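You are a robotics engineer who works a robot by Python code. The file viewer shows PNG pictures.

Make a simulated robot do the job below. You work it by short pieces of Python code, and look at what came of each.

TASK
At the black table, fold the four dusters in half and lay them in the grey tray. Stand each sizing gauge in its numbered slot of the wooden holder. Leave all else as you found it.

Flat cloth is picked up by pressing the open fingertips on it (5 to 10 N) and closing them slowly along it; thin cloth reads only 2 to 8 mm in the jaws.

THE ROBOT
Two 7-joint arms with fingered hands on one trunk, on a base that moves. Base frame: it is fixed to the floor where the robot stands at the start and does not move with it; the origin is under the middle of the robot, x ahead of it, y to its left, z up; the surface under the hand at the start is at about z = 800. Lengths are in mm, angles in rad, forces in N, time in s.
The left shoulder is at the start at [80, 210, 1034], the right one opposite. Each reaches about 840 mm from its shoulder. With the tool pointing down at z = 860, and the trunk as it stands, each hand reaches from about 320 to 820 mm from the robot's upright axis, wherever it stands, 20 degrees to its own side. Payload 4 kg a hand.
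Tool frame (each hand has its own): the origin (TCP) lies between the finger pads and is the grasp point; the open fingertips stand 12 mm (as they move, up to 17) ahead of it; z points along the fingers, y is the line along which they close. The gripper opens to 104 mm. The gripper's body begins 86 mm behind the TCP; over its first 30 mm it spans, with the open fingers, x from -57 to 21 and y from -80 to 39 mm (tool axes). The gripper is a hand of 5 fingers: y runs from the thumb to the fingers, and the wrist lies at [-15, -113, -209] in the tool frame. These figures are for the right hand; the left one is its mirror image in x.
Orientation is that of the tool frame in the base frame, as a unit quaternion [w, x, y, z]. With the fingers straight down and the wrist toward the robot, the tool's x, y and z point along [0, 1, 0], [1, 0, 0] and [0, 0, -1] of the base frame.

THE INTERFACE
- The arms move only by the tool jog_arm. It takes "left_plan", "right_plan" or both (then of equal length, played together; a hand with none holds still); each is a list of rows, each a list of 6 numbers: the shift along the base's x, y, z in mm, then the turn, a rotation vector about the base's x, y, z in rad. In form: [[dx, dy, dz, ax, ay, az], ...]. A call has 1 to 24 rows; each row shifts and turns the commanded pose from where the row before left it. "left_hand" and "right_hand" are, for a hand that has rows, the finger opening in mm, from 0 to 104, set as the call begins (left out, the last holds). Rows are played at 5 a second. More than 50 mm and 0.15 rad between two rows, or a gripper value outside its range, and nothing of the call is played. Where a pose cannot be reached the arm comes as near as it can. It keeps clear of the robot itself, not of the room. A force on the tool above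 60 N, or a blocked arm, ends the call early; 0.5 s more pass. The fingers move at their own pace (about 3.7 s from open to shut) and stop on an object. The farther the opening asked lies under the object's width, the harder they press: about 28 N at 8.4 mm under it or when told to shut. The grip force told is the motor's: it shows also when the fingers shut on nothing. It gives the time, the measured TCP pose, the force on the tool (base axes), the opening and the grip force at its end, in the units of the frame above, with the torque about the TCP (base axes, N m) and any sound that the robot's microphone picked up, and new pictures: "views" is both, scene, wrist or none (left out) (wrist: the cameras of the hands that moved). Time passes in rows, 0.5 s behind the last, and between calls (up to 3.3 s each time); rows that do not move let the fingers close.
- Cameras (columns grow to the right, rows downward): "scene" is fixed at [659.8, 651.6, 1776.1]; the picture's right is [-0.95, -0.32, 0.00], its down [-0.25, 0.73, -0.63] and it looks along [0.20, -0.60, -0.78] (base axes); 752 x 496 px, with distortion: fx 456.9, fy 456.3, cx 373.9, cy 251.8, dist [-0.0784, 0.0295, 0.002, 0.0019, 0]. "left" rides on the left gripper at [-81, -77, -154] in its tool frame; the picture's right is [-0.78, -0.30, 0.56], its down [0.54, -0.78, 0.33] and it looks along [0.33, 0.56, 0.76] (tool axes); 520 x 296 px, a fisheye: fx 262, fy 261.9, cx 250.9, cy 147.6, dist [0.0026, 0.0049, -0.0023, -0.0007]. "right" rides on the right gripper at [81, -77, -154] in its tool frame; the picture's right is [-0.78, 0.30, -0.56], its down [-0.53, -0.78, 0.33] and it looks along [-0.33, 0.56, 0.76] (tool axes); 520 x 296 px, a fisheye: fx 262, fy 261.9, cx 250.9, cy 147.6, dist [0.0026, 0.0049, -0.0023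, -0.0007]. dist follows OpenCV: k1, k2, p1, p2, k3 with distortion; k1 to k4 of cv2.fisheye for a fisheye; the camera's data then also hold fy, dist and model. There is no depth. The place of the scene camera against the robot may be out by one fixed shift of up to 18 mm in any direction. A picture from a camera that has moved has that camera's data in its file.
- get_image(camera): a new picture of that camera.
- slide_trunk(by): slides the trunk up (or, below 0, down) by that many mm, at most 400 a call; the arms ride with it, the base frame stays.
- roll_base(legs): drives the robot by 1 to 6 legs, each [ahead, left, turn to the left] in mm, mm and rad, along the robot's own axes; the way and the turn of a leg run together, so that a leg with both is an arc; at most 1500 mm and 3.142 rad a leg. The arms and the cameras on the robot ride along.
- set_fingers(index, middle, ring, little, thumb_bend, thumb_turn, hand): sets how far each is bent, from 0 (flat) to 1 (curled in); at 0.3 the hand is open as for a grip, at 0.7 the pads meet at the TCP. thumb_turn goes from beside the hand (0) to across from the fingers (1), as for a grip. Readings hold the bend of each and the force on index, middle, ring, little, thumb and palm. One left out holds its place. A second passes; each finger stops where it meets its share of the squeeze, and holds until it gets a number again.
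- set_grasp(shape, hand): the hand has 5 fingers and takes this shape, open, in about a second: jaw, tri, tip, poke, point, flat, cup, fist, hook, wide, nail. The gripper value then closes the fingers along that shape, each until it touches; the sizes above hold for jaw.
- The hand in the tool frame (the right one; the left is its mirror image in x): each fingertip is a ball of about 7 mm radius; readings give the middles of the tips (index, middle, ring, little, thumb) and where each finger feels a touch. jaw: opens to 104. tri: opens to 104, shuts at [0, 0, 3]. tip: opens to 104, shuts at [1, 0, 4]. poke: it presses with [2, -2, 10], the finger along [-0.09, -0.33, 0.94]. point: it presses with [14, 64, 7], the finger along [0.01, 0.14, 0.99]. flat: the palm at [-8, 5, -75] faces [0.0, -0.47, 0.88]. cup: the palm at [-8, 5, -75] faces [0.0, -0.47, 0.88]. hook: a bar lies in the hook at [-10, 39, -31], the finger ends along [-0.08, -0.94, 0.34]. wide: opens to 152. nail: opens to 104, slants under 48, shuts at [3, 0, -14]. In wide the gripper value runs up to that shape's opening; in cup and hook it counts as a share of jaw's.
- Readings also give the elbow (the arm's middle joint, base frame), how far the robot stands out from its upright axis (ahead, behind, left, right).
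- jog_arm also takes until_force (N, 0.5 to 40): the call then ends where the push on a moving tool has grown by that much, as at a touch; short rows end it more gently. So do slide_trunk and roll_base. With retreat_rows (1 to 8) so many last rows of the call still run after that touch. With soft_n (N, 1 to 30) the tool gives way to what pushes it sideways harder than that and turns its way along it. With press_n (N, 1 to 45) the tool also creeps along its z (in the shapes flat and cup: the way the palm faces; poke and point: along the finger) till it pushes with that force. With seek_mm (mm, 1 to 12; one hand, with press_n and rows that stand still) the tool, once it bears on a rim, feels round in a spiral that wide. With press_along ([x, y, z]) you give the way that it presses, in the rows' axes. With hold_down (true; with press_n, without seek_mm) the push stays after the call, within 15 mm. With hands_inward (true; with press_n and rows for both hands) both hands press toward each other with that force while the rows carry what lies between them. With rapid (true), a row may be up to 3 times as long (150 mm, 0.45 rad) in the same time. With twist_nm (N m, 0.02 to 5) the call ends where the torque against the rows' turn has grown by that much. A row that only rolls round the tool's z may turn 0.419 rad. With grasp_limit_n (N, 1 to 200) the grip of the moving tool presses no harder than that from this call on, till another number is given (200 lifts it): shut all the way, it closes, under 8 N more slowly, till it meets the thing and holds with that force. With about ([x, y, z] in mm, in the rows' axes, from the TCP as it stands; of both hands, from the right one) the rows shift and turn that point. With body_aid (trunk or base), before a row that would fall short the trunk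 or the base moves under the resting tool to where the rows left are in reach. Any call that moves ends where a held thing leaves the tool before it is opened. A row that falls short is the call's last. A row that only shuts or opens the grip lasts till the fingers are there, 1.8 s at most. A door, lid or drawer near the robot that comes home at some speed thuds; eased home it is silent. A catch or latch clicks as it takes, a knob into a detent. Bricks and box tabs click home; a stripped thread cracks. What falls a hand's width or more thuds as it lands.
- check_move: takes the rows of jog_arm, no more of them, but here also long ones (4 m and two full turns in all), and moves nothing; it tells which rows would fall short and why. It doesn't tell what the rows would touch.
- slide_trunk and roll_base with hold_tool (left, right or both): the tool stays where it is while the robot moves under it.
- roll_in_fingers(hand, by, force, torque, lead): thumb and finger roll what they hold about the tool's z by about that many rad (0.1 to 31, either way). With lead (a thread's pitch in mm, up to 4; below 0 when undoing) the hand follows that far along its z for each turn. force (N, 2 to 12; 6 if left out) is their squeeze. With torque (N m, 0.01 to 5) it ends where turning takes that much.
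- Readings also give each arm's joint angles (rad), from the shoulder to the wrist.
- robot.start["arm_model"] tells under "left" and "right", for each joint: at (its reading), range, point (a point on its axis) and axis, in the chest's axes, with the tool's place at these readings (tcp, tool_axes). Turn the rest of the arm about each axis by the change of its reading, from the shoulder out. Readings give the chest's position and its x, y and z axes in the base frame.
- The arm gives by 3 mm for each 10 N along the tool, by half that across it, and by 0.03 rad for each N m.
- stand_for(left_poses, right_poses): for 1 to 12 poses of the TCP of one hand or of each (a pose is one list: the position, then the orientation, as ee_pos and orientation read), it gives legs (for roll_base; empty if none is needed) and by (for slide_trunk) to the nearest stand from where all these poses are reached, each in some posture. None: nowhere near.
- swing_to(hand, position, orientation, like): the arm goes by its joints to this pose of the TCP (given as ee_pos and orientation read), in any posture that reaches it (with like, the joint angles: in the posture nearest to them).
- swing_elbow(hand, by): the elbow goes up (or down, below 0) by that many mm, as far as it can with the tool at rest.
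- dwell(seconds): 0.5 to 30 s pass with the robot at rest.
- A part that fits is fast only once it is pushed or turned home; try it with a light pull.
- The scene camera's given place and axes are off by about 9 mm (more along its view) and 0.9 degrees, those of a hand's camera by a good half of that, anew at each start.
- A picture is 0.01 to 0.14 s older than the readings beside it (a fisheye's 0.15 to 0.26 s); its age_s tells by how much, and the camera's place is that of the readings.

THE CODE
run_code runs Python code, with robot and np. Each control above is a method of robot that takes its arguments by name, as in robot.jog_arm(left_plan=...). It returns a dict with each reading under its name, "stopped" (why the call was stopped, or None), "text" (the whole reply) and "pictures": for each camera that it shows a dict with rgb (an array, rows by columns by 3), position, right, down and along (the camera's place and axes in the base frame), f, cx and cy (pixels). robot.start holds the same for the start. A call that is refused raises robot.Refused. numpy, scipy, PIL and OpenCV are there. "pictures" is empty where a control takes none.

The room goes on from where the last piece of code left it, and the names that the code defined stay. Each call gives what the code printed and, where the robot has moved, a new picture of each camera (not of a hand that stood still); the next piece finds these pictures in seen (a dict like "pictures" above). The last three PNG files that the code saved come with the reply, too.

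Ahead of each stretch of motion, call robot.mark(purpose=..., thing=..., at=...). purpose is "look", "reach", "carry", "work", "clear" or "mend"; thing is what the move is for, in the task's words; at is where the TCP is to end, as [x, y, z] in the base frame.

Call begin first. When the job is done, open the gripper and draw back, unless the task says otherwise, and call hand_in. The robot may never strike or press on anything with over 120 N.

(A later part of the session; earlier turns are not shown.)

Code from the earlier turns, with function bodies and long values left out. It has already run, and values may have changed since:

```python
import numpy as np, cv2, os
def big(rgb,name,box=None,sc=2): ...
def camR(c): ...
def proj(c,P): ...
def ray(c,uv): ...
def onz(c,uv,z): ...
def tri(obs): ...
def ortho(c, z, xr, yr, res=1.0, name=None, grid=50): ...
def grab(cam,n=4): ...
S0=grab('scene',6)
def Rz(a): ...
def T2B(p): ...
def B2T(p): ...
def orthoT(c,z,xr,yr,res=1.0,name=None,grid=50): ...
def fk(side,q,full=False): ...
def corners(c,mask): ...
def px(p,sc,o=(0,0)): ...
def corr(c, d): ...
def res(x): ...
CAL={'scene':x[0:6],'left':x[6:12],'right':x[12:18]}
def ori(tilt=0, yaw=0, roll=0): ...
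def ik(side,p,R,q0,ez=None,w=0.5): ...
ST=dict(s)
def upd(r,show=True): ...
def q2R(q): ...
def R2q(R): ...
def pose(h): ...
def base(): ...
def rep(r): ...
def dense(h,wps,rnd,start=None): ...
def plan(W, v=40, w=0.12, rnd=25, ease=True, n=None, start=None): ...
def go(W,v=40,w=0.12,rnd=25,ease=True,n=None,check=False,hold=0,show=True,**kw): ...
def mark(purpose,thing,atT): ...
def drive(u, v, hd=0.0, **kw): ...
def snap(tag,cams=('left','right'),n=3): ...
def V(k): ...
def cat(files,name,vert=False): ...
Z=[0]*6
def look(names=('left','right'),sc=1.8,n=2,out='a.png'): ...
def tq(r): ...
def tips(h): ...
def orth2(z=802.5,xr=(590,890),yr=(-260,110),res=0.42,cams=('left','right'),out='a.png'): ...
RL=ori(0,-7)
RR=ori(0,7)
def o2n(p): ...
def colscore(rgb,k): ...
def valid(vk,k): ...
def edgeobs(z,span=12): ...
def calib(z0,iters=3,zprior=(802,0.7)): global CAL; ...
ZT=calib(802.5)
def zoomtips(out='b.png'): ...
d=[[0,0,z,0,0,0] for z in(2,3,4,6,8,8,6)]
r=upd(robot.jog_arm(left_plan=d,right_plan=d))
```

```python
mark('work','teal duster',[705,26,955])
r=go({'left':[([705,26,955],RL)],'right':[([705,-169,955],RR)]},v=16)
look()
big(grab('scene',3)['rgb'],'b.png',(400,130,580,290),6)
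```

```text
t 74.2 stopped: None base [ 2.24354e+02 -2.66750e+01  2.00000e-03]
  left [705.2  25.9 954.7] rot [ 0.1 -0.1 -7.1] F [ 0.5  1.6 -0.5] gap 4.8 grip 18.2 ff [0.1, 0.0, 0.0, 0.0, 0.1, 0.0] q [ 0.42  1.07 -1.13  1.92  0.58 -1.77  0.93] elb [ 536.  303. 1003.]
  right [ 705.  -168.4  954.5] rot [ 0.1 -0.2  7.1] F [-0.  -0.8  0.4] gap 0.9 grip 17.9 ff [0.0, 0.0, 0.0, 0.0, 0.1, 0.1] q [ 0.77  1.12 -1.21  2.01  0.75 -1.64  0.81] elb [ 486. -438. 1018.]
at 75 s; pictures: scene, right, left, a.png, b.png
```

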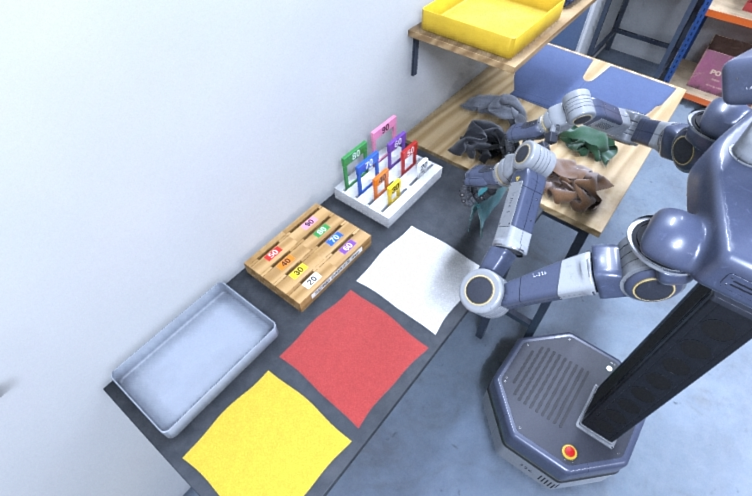

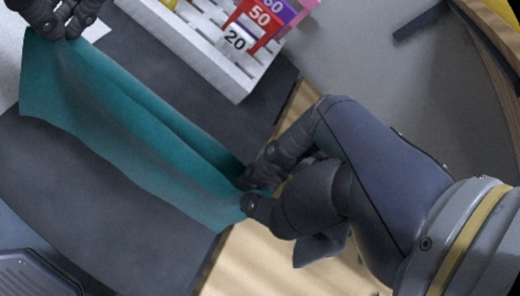

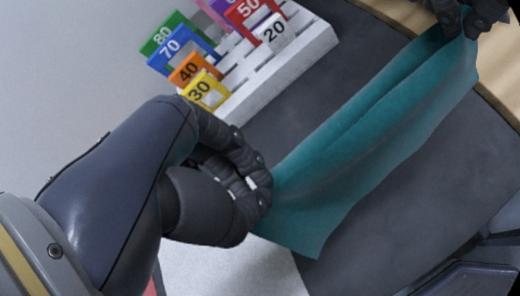

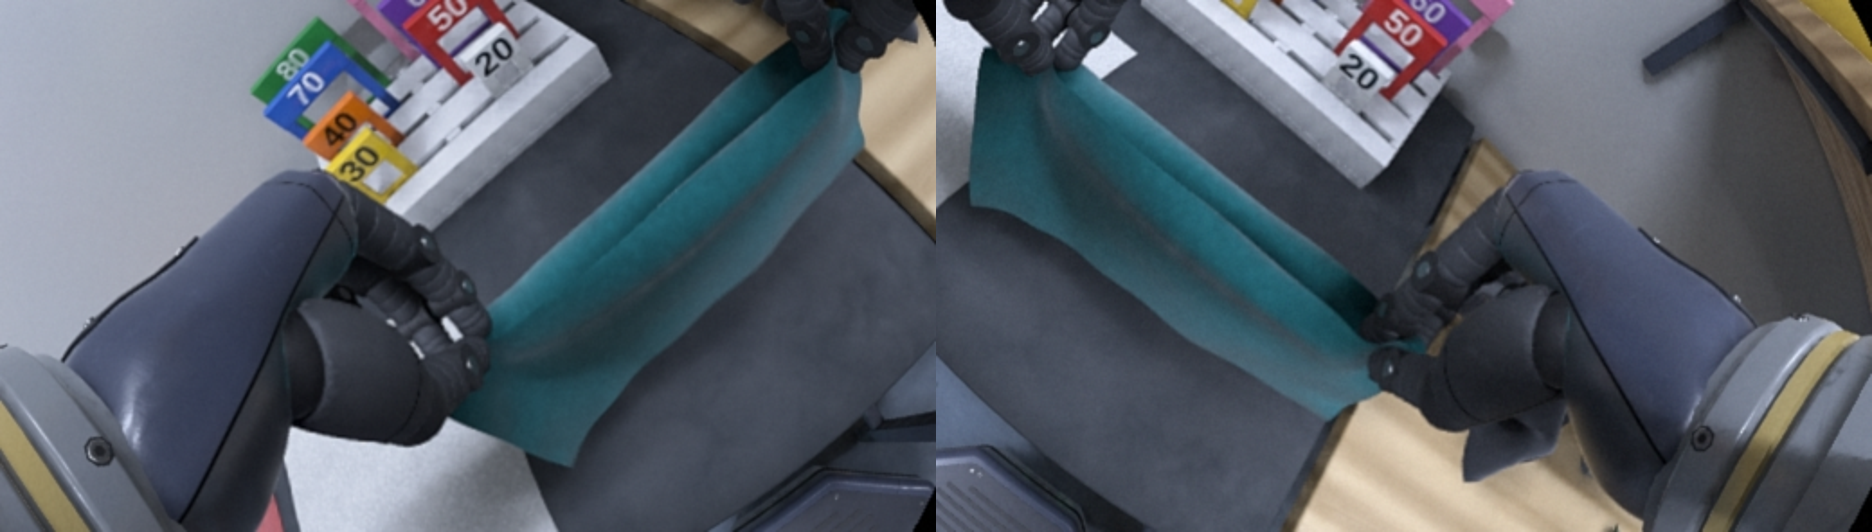

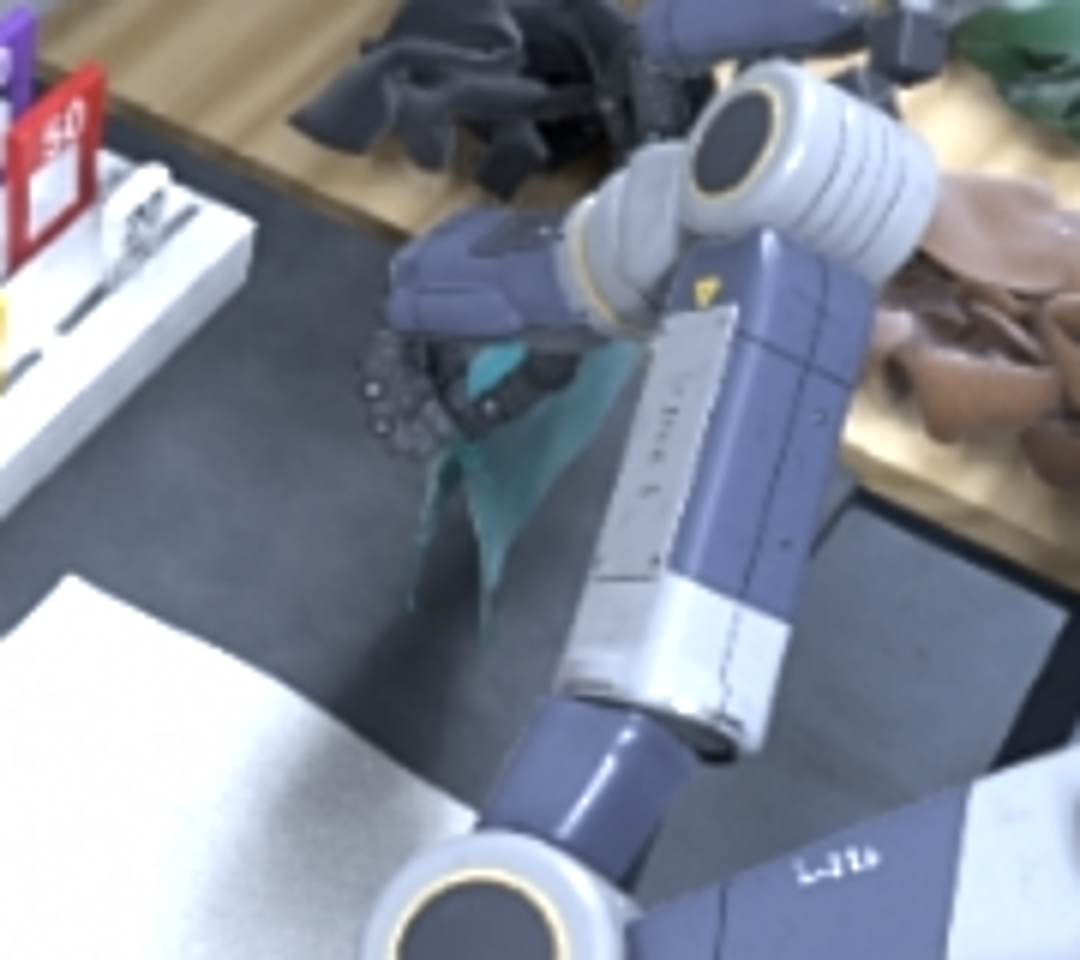

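```python
def cur(c,n=2): return corr(grab(c,n),CAL[c])
cl,cr,cs=cur('left'),cur('right'),cur('scene')
for n_,a,b in(('FL',(572,466),(35,205)),('FR',(864,145),(394,421))):
    P,e=tri([(cl,px(a,1.8)),(cr,px(b,1.8))]); print(n_,np.round(B2T(P)),e)
def onplane(c,uv,axis,val):
    r_=B2T(ray(c,uv)); o=B2T(c['position']); t=(val-o[axis])/r_[:,axis]; return o+r_*t[:,None]
print(np.round(onplane(cs,[px((411,611),6,(400,130)),px((487,643),6,(400,130))],1,50)))
snap('7')
big(S0['rgb'],'a.png',(100,270,290,450),7)
orthoT(V('S0'),850,(880,1160),(520,920),0.4,'b.png')
```

```text
FL [661.  40. 860.] [array([-0.2, -0.5]), array([-0.4,  0.3])]
FR [ 691. -194.  868.] [array([-0.7, -1.2]), array([-0.9,  0.9])]
[[700.  50. 854.]
 [662.  50. 859.]]
at 75 s; pictures: a.png, b.png
```

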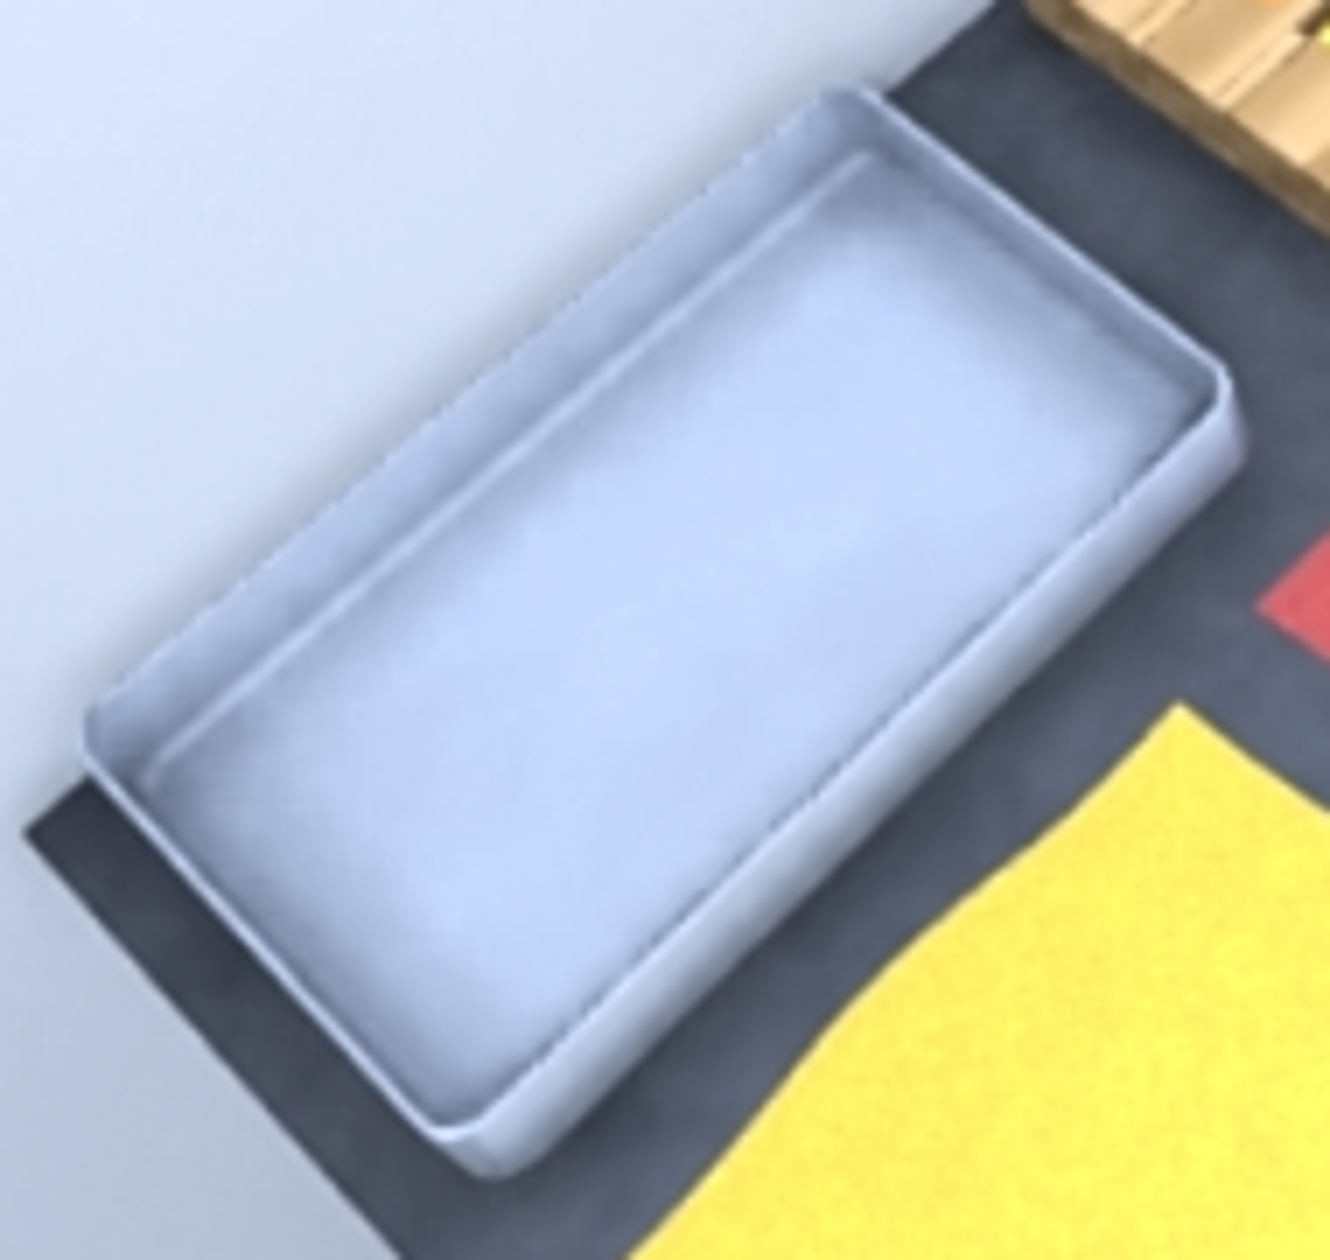

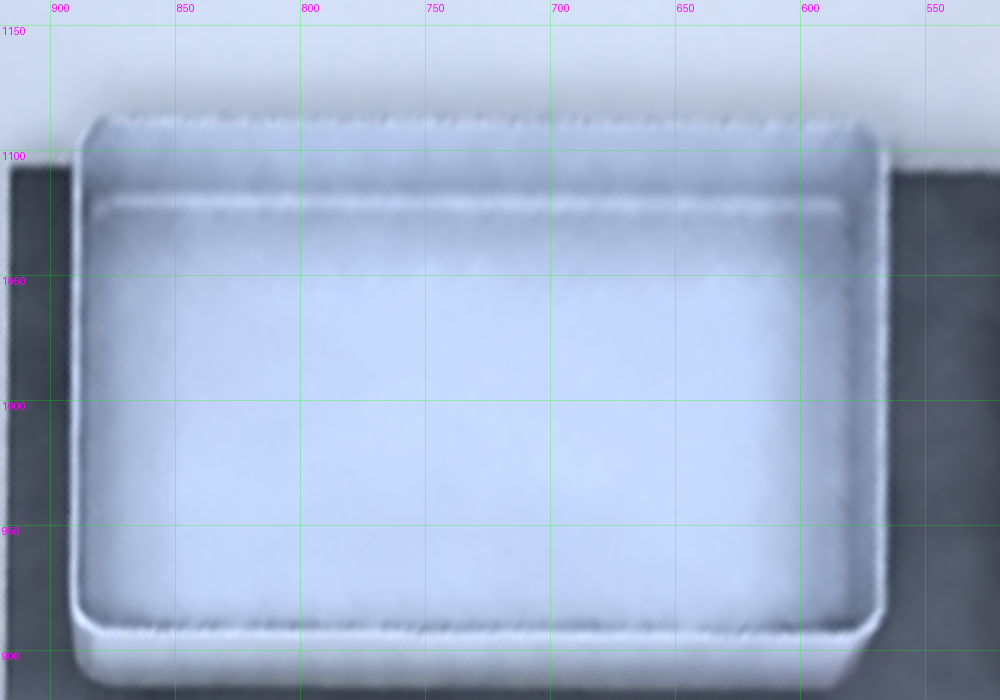

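```python
mark('carry','teal duster',[1052,826,823])
r=drive(330,700,0)
def pair(u,vc,z,tilt=0,half=97.3,du=0): return (([u+du,vc+half,z],ori(tilt,-7)),([u-du,vc-half,z],ori(tilt,7)))
def pairs(lst,**k):
    P=[pair(*a,**k) for a in lst]; return {'left':[p[0] for p in P],'right':[p[1] for p in P]}
VC=728
W=pairs([(865,VC,925,4),(925,VC,915,8),(975,VC,880,10),(1015,VC,860,12),(1052,VC,824,12)])
go(W,v=16,check=True)
```

```text
t 79.6 stopped: None base [ 3.35422e+02  6.92376e+02 -7.00000e-03]
  left [816.6 744.  954.7] rot [ 0.1 -0.1 -7.7] F [ 0.5  2.8 -0.6] gap 4.8 grip 18.1 ff [0.0, 0.0, 0.1, 0.0, 0.0, 0.0] q [ 0.42  1.07 -1.13  1.92  0.58 -1.78  0.93] elb [ 650. 1023. 1003.]
  right [814.6 549.4 954.5] rot [ 0.1 -0.2  6.5] F [ 0.9 -2.4  1.4] gap 0.9 grip 18.1 ff [0.0, 0.0, 0.0, 0.1, 0.0, 0.1] q [ 0.77  1.12 -1.21  2.01  0.75 -1.64  0.81] elb [ 593.  283. 1018.]
22 rows: every row is in reach
at 80 s; pictures: scene, right, left
```

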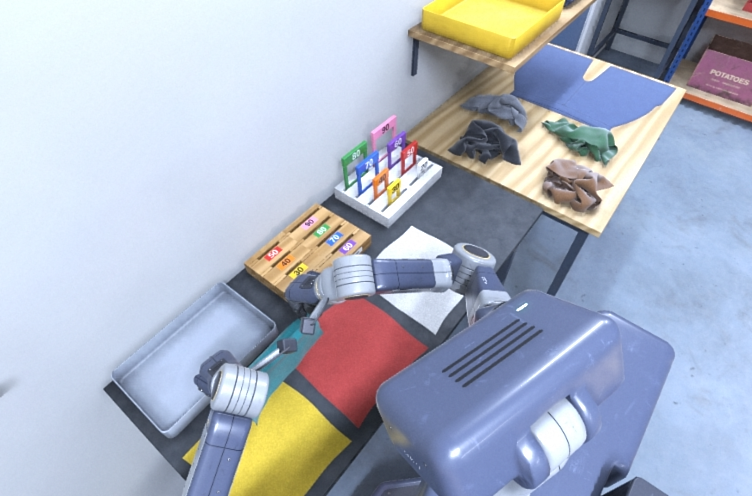

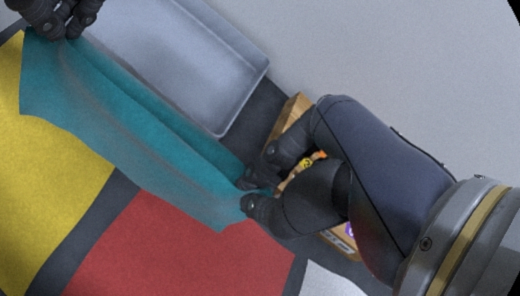

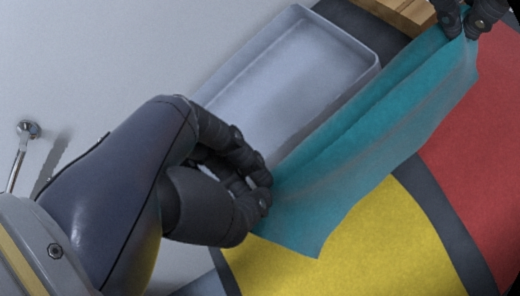

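```python
snap('8')
for k in('L8','R8'):
    print(k)
P,e=tri([(V('L8'),(297,3.5)),(V('R8'),(268,60)),(V('S0'),px((865,88),7,(100,270)))]); print(np.round(B2T(P)),e)
P,e=tri([(V('L8'),(378,57)),(V('R8'),(219,138)),(V('S0'),px((1224,380),7,(100,270)))]); print(np.round(B2T(P)),e)
W=pairs([(865,VC,925,4),(925,VC,915,8),(975,VC,880,10)])
r=go(W,v=18)
look()
```

```text
L8
R8
[1093.  573.  856.] [array([-0.3, -1.7]), array([1.4, 1.7]), array([-1.3,  1.9])]
[915. 570. 844.] [array([0.9, 0.1]), array([ 1.2, -0.2]), array([-0.5,  0.6])]
t 83.8 stopped: None base [ 3.35388e+02  6.92470e+02 -7.00000e-03]
  left [975.1 825.7 879.7] rot [ -0.7 -10.   -7. ] F [-2.3  2.9  1.9] gap 4.8 grip 17.7 ff [0.0, 0.1, 0.0, 0.0, 0.0, 0.0] q [ 0.58  0.96 -1.17  1.47  0.46 -1.13  0.6 ] elb [ 613. 1050.  977.]
  right [974.9 631.9 879.8] rot [ 0.5 -9.9  7.1] F [ 0.4 -0.9  0.4] gap 0.9 grip 18.1 ff [0.0, 0.0, 0.1, 0.0, 0.0, 0.0] q [ 0.39  1.09 -1.28  1.39  0.46 -1.14  0.83] elb [ 650.  363. 1010.]
at 84 s; pictures: scene, right, left, a.png
```

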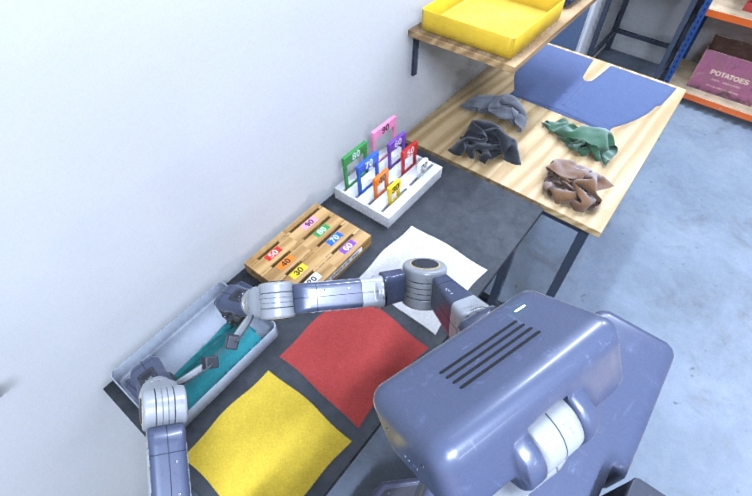

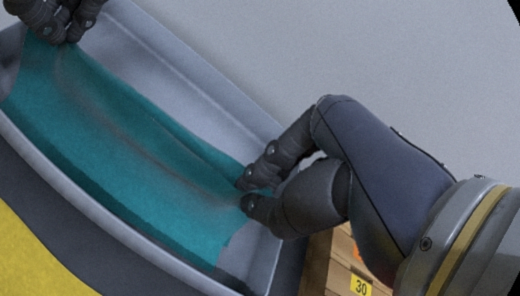

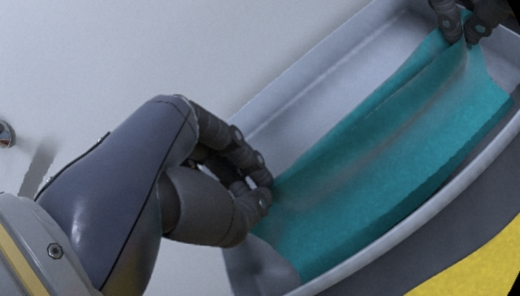

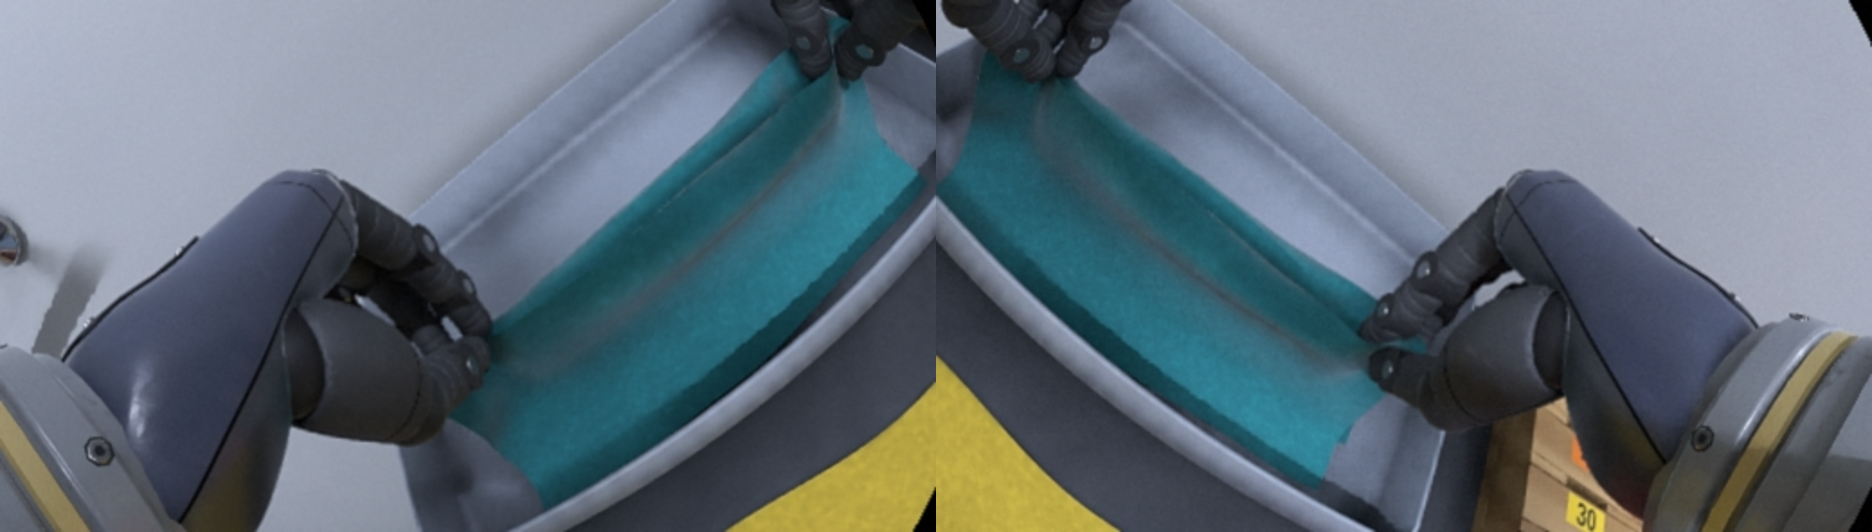

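```python
W=pairs([(1020,VC,852,12),(1050,VC,824,12)])
r=go(W,v=16)
look()
orth2(z=808,xr=(890,1130),yr=(545,915),out='b.png')
```

```text
t 86.4 stopped: None base [ 3.35388e+02  6.92470e+02 -7.00000e-03]
  left [1049.6  824.9  825.2] rot [ -0.8 -12.   -6.9] F [-3.2  1.6  2.2] gap 3.9 grip 18.2 ff [0.0, 0.0, 0.0, 0.0, 0.0, 0.0] q [ 0.41  1.   -1.15  1.05  0.48 -0.82  0.54] elb [ 641. 1017.  986.]
  right [1050.1  630.6  824.3] rot [  0.8 -12.2   6.8] F [-0.3 -0.  -0.1] gap 0.9 grip 18.2 ff [0.0, 0.0, 0.0, 0.1, 0.0, 0.1] q [ 0.24  1.09 -1.27  0.96  0.45 -0.81  0.77] elb [ 666.  401. 1011.]
at 86 s; pictures: scene, right, left, a.png, b.png
```

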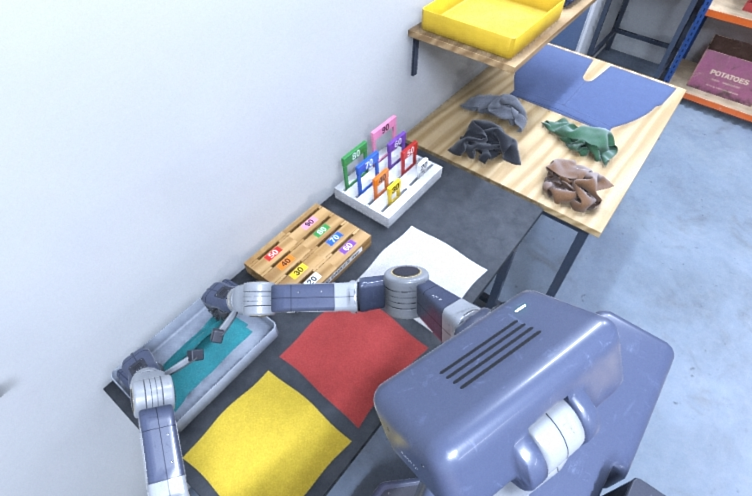

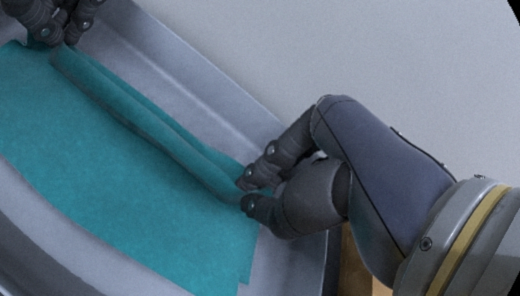

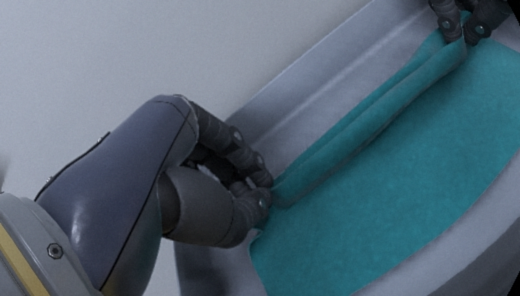

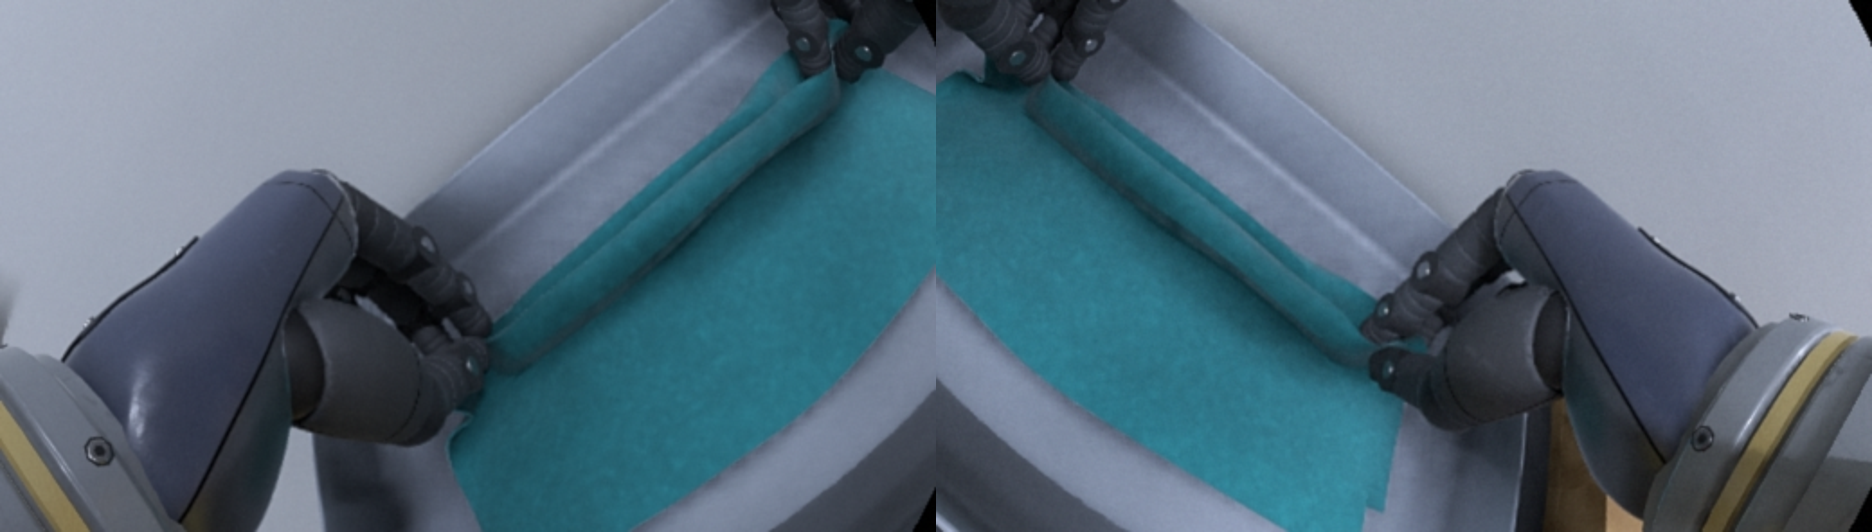

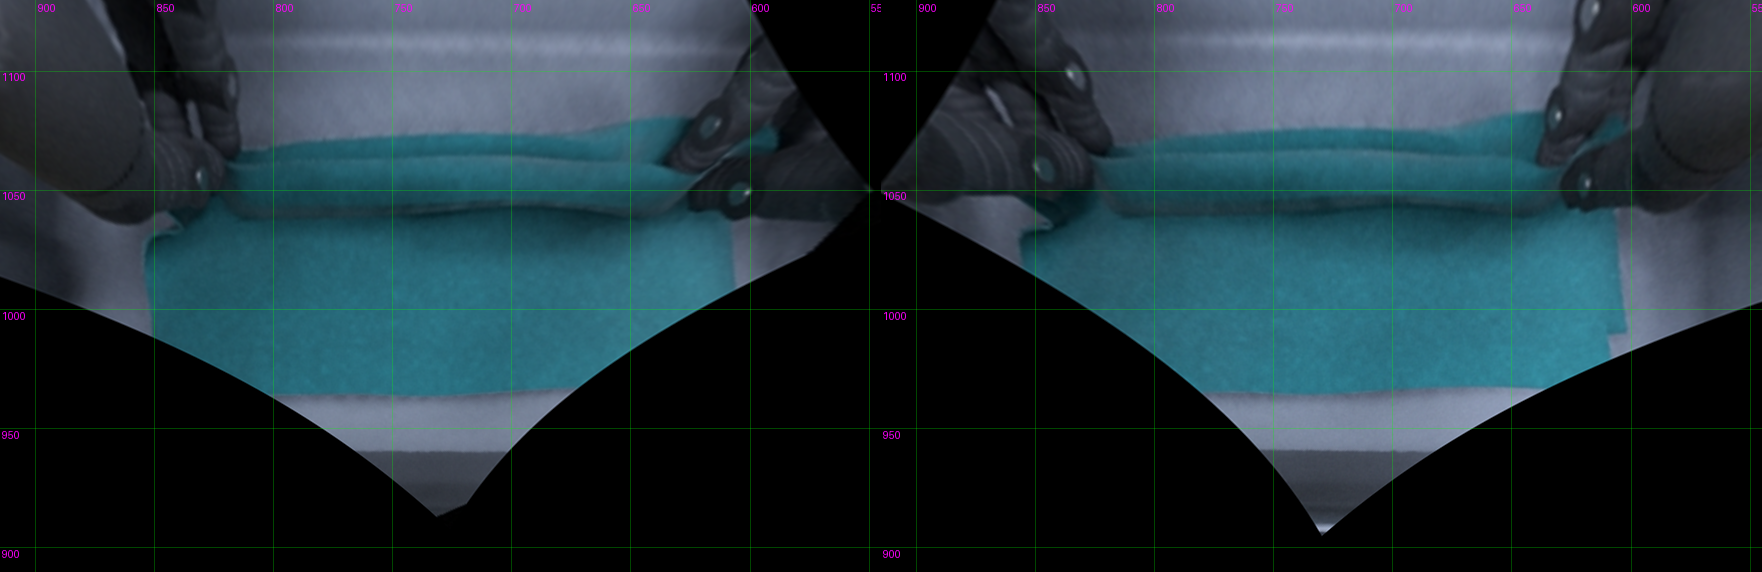

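```python
mark('clear','teal duster',[1030,826,890])
W=pairs([(1051,VC,826,12)])
r=go(W,n=1,hold=3,left_hand=32,right_hand=32,grasp_limit_n=200)
look()
W=pairs([(1056,VC,850,12),(1020,VC,895,10)])
r=go(W,v=14)
orth2(z=808,xr=(890,1130),yr=(545,915),out='b.png')
```

```text
t 87.5 stopped: None base [ 3.35388e+02  6.92470e+02 -7.00000e-03]
  left [1051.5  826.4  824.1] rot [ -0.5 -12.1  -7. ] F [-2.6  0.5  0.3] gap 33.0 grip 0.1 ff [0.0, 0.1, 0.0, 0.0, 0.0, 0.0] q [ 0.41  1.   -1.15  1.04  0.48 -0.82  0.54] elb [ 641. 1017.  986.]
  right [1051.   630.5  825.1] rot [  0.5 -11.9   6.8] F [ 0.  -2.4 -0.2] gap 32.1 grip 0.0 ff [0.0, 0.1, 0.0, 0.0, 0.1, 0.0] q [ 0.23  1.1  -1.26  0.95  0.46 -0.82  0.76] elb [ 668.  403. 1013.]
t 89.4 stopped: None base [ 3.35388e+02  6.92470e+02 -7.00000e-03]
  left [1020.1  824.9  895.7] rot [-0.7 -9.8 -6.9] F [-0.1  0.4 -0.7] gap 33.3 grip 0.2 ff [0.0, 0.0, 0.0, 0.0, 0.0, 0.0] q [ 0.48  1.08 -1.12  1.27  0.56 -1.08  0.55] elb [ 644. 1038. 1006.]
  right [1020.   630.4  895.4] rot [  0.9 -10.    7.1] F [-1.8 -0.7 -0.3] gap 32.1 grip 0.1 ff [0.0, 0.0, 0.0, 0.0, 0.0, 0.1] q [ 0.31  1.18 -1.24  1.19  0.56 -1.06  0.75] elb [ 670.  379. 1033.]
at 89 s; pictures: scene, right, left, a.png, b.png
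```

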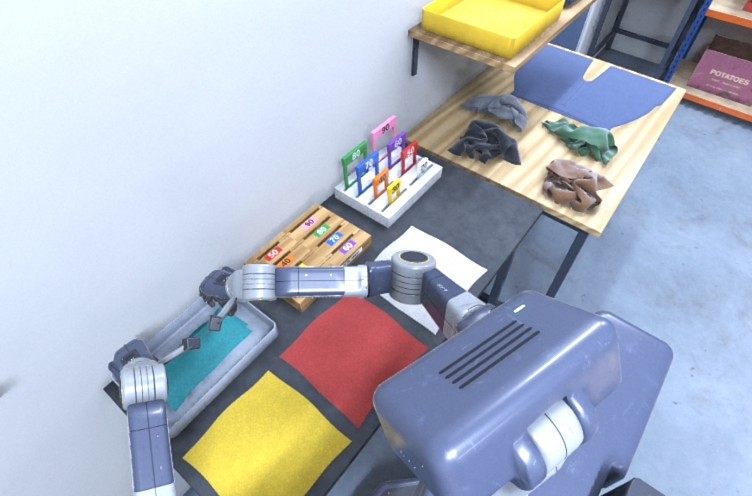

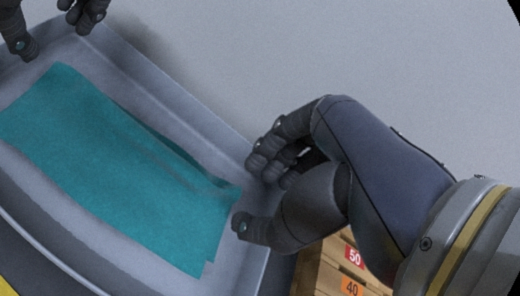

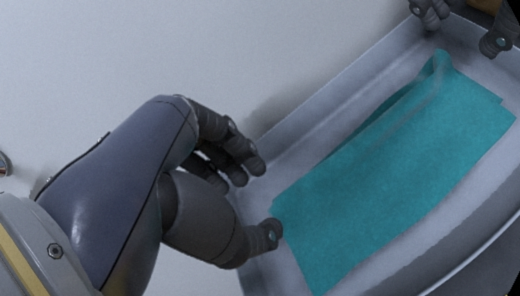

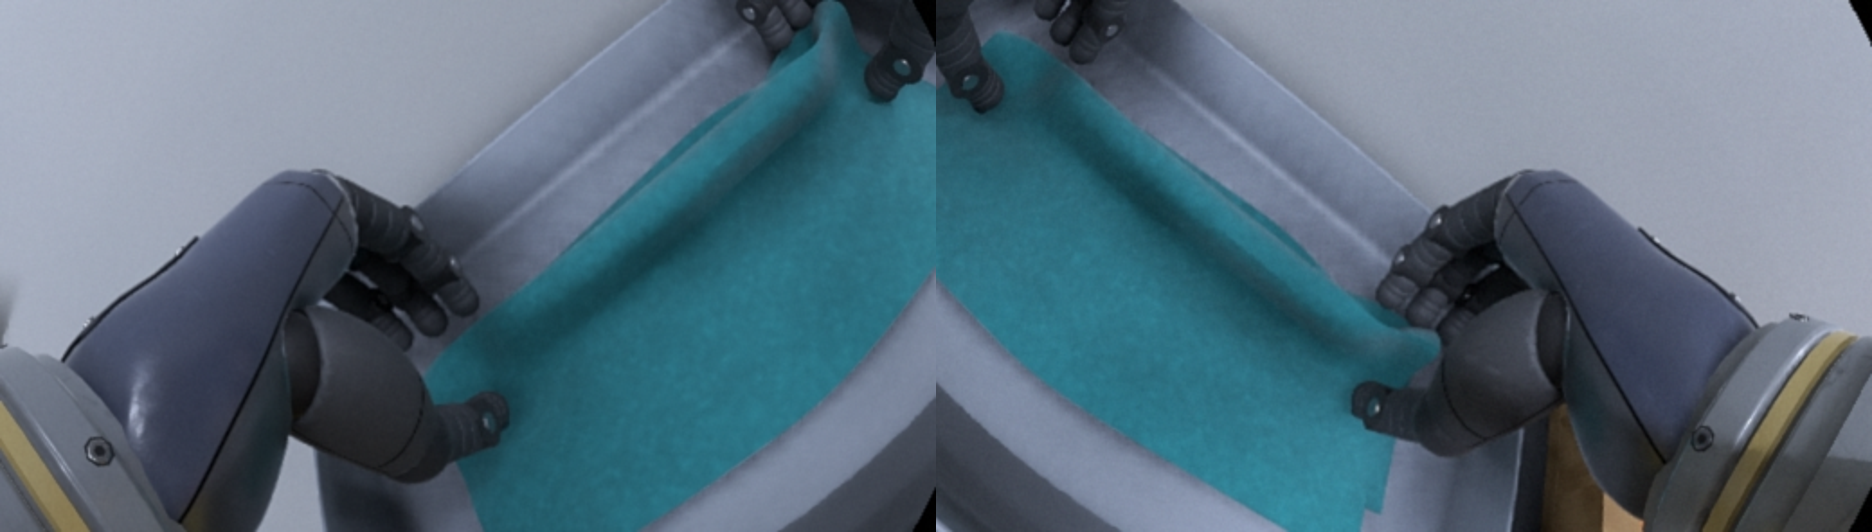

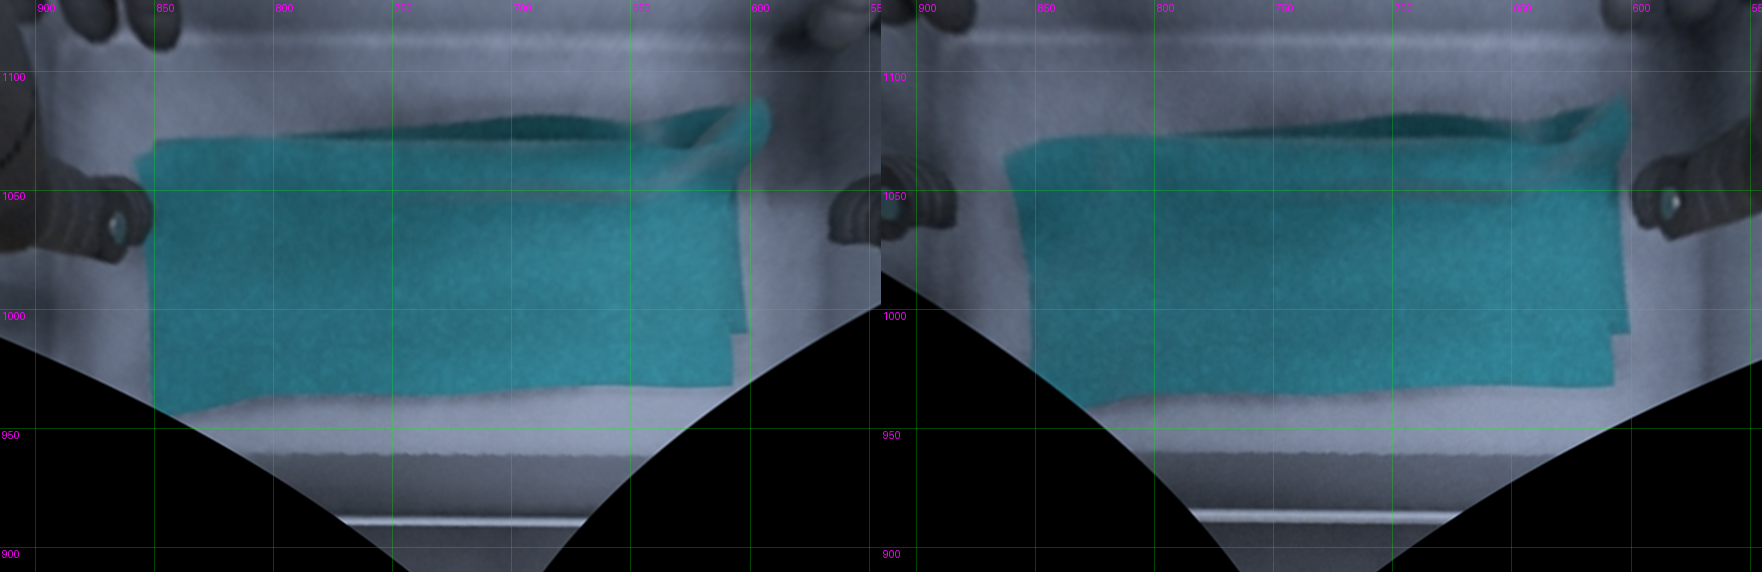

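```python
mark('mend','teal duster',[1064,826,830])
W=pairs([(1044,VC,850,25),(1044,VC,832,25)])
r=go(W,v=16)
print(np.round(tips('left'),1),np.round(tips('right'),1),sep='\n')
F0={h:ST[h+'_ft_force'][2] for h in('left','right')}
r=upd(robot.jog_arm(left_plan=[Z]*5,right_plan=[Z]*5,press_n=5,press_along=[0,0,-1]))
print(np.round(tips('left')[4],1),np.round(tips('right')[4],1))
look()
```

```text
t 91.3 stopped: None base [ 3.35388e+02  6.92470e+02 -7.00000e-03]
  left [1043.2  825.2  831.4] rot [ -1.4 -24.8  -6.9] F [-1.7 -0.1  0.7] gap 33.3 grip 0.0 ff [0.0, 0.1, 0.0, 0.0, 0.1, 0.0] q [ 0.52  0.84 -1.16  1.21  0.14 -0.66  0.7 ] elb [ 601. 1025.  948.]
  right [1043.8  631.   831.3] rot [  1.5 -24.6   7.1] F [ 0.5 -3.5 -0.6] gap 32.1 grip 0.1 ff [0.0, 0.0, 0.0, 0.0, 0.0, 0.0] q [ 0.34  0.96 -1.31  1.13  0.07 -0.72  1.02] elb [638. 382. 980.]
[[1064.6  815.9  837.2]
 [1066.8  833.6  836.8]
 [1066.8  850.6  841.2]
 [1065.7  865.8  852.8]
 [1021.9  827.6  819.4]]
[[1065.   639.7  837.6]
 [1068.   623.2  837.5]
 [1068.3  607.1  839.3]
 [1067.4  590.5  852.6]
 [1023.4  628.5  818.6]]
t 92.8 stopped: None base [ 3.35388e+02  6.92470e+02 -7.00000e-03]
  left [1042.7  825.2  826.5] rot [ -1.4 -24.8  -6.9] F [-1.6  0.9  5.5] gap 31.2 grip 0.0 ff [0.0, 0.0, 0.0, 0.0, 0.0, 0.1] q [ 0.51  0.83 -1.16  1.2   0.14 -0.64  0.7 ] elb [ 600. 1024.  946.]
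  right [1043.1  631.   825.1] rot [  1.5 -24.6   7. ] F [-0.6 -2.7  5.2] gap 31.5 grip 0.1 ff [0.0, 0.1, 0.0, 0.0, 0.0, 0.0] q [ 0.33  0.95 -1.31  1.11  0.05 -0.7   1.02] elb [637. 385. 977.]
[1024.1  827.6  814.4] [1025.5  628.7  813.6]
at 93 s; pictures: scene, right, left, a.png
```

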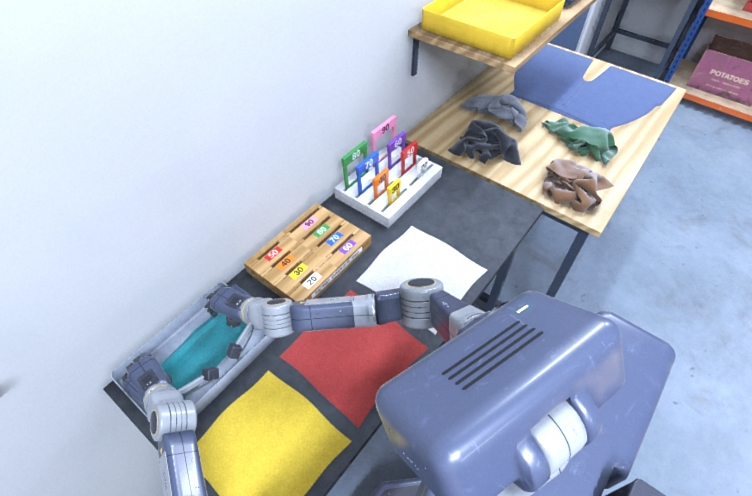

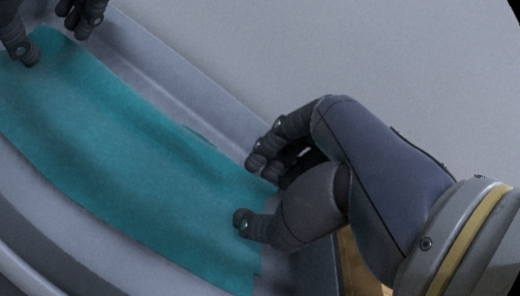

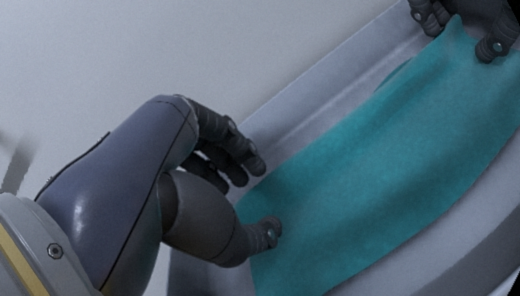

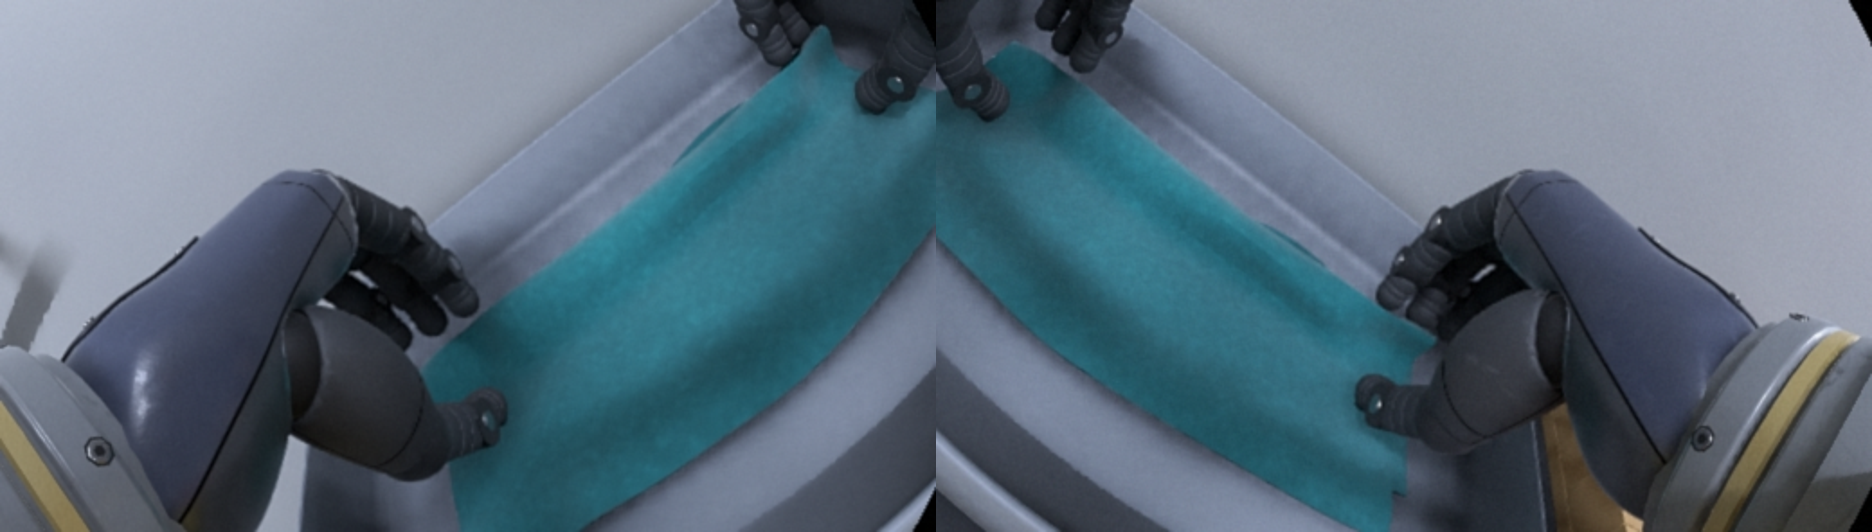

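```python
d=[[float(a) for a in np.r_[T2B([4,0,0.1]),0,0,0]]]*5
r=upd(robot.jog_arm(left_plan=d,right_plan=d))
look()
mark('clear','teal duster',[1000,826,910])
W=pairs([(1062,VC,852,22),(1000,VC,910,10)])
r=go(W,v=18,left_hand=70,right_hand=70) if False else go(W,v=18)
orth2(z=808,xr=(890,1130),yr=(545,915),out='b.png')
```

```text
t 94.3 stopped: None base [ 3.35388e+02  6.92470e+02 -7.00000e-03]
  left [1063.5  824.8  827.5] rot [ -1.4 -24.8  -7.1] F [-4.3  0.2  4.9] gap 32.7 grip 0.1 ff [0.1, 0.0, 0.0, 0.1, 0.0, 0.0] q [ 0.45  0.88 -1.14  1.09  0.18 -0.6   0.69] elb [ 616. 1017.  958.]
  right [1063.1  632.   826.7] rot [  1.7 -24.6   7.2] F [-1.5 -1.6  7. ] gap 32.7 grip 0.1 ff [0.0, 0.0, 0.1, 0.0, 0.0, 0.0] q [ 0.28  1.   -1.28  1.    0.1  -0.65  1.  ] elb [649. 396. 987.]
t 96.7 stopped: None base [ 3.35388e+02  6.92470e+02 -7.00000e-03]
  left [1000.2  825.5  906.8] rot [ -0.6 -10.1  -6.7] F [-0.7  1.6 -0.7] gap 32.4 grip 0.0 ff [0.0, 0.1, 0.1, 0.0, 0.1, 0.1] q [ 0.52  1.06 -1.12  1.38  0.53 -1.14  0.58] elb [ 635. 1045. 1000.]
  right [1000.8  630.1  906.2] rot [  0.4 -10.2   6.7] F [ 0.5 -3.   0. ] gap 32.4 grip 0.0 ff [0.1, 0.0, 0.0, 0.1, 0.0, 0.0] q [ 0.35  1.17 -1.25  1.3   0.53 -1.13  0.79] elb [ 666.  370. 1032.]
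at 97 s; pictures: scene, right, left, a.png, b.png
```

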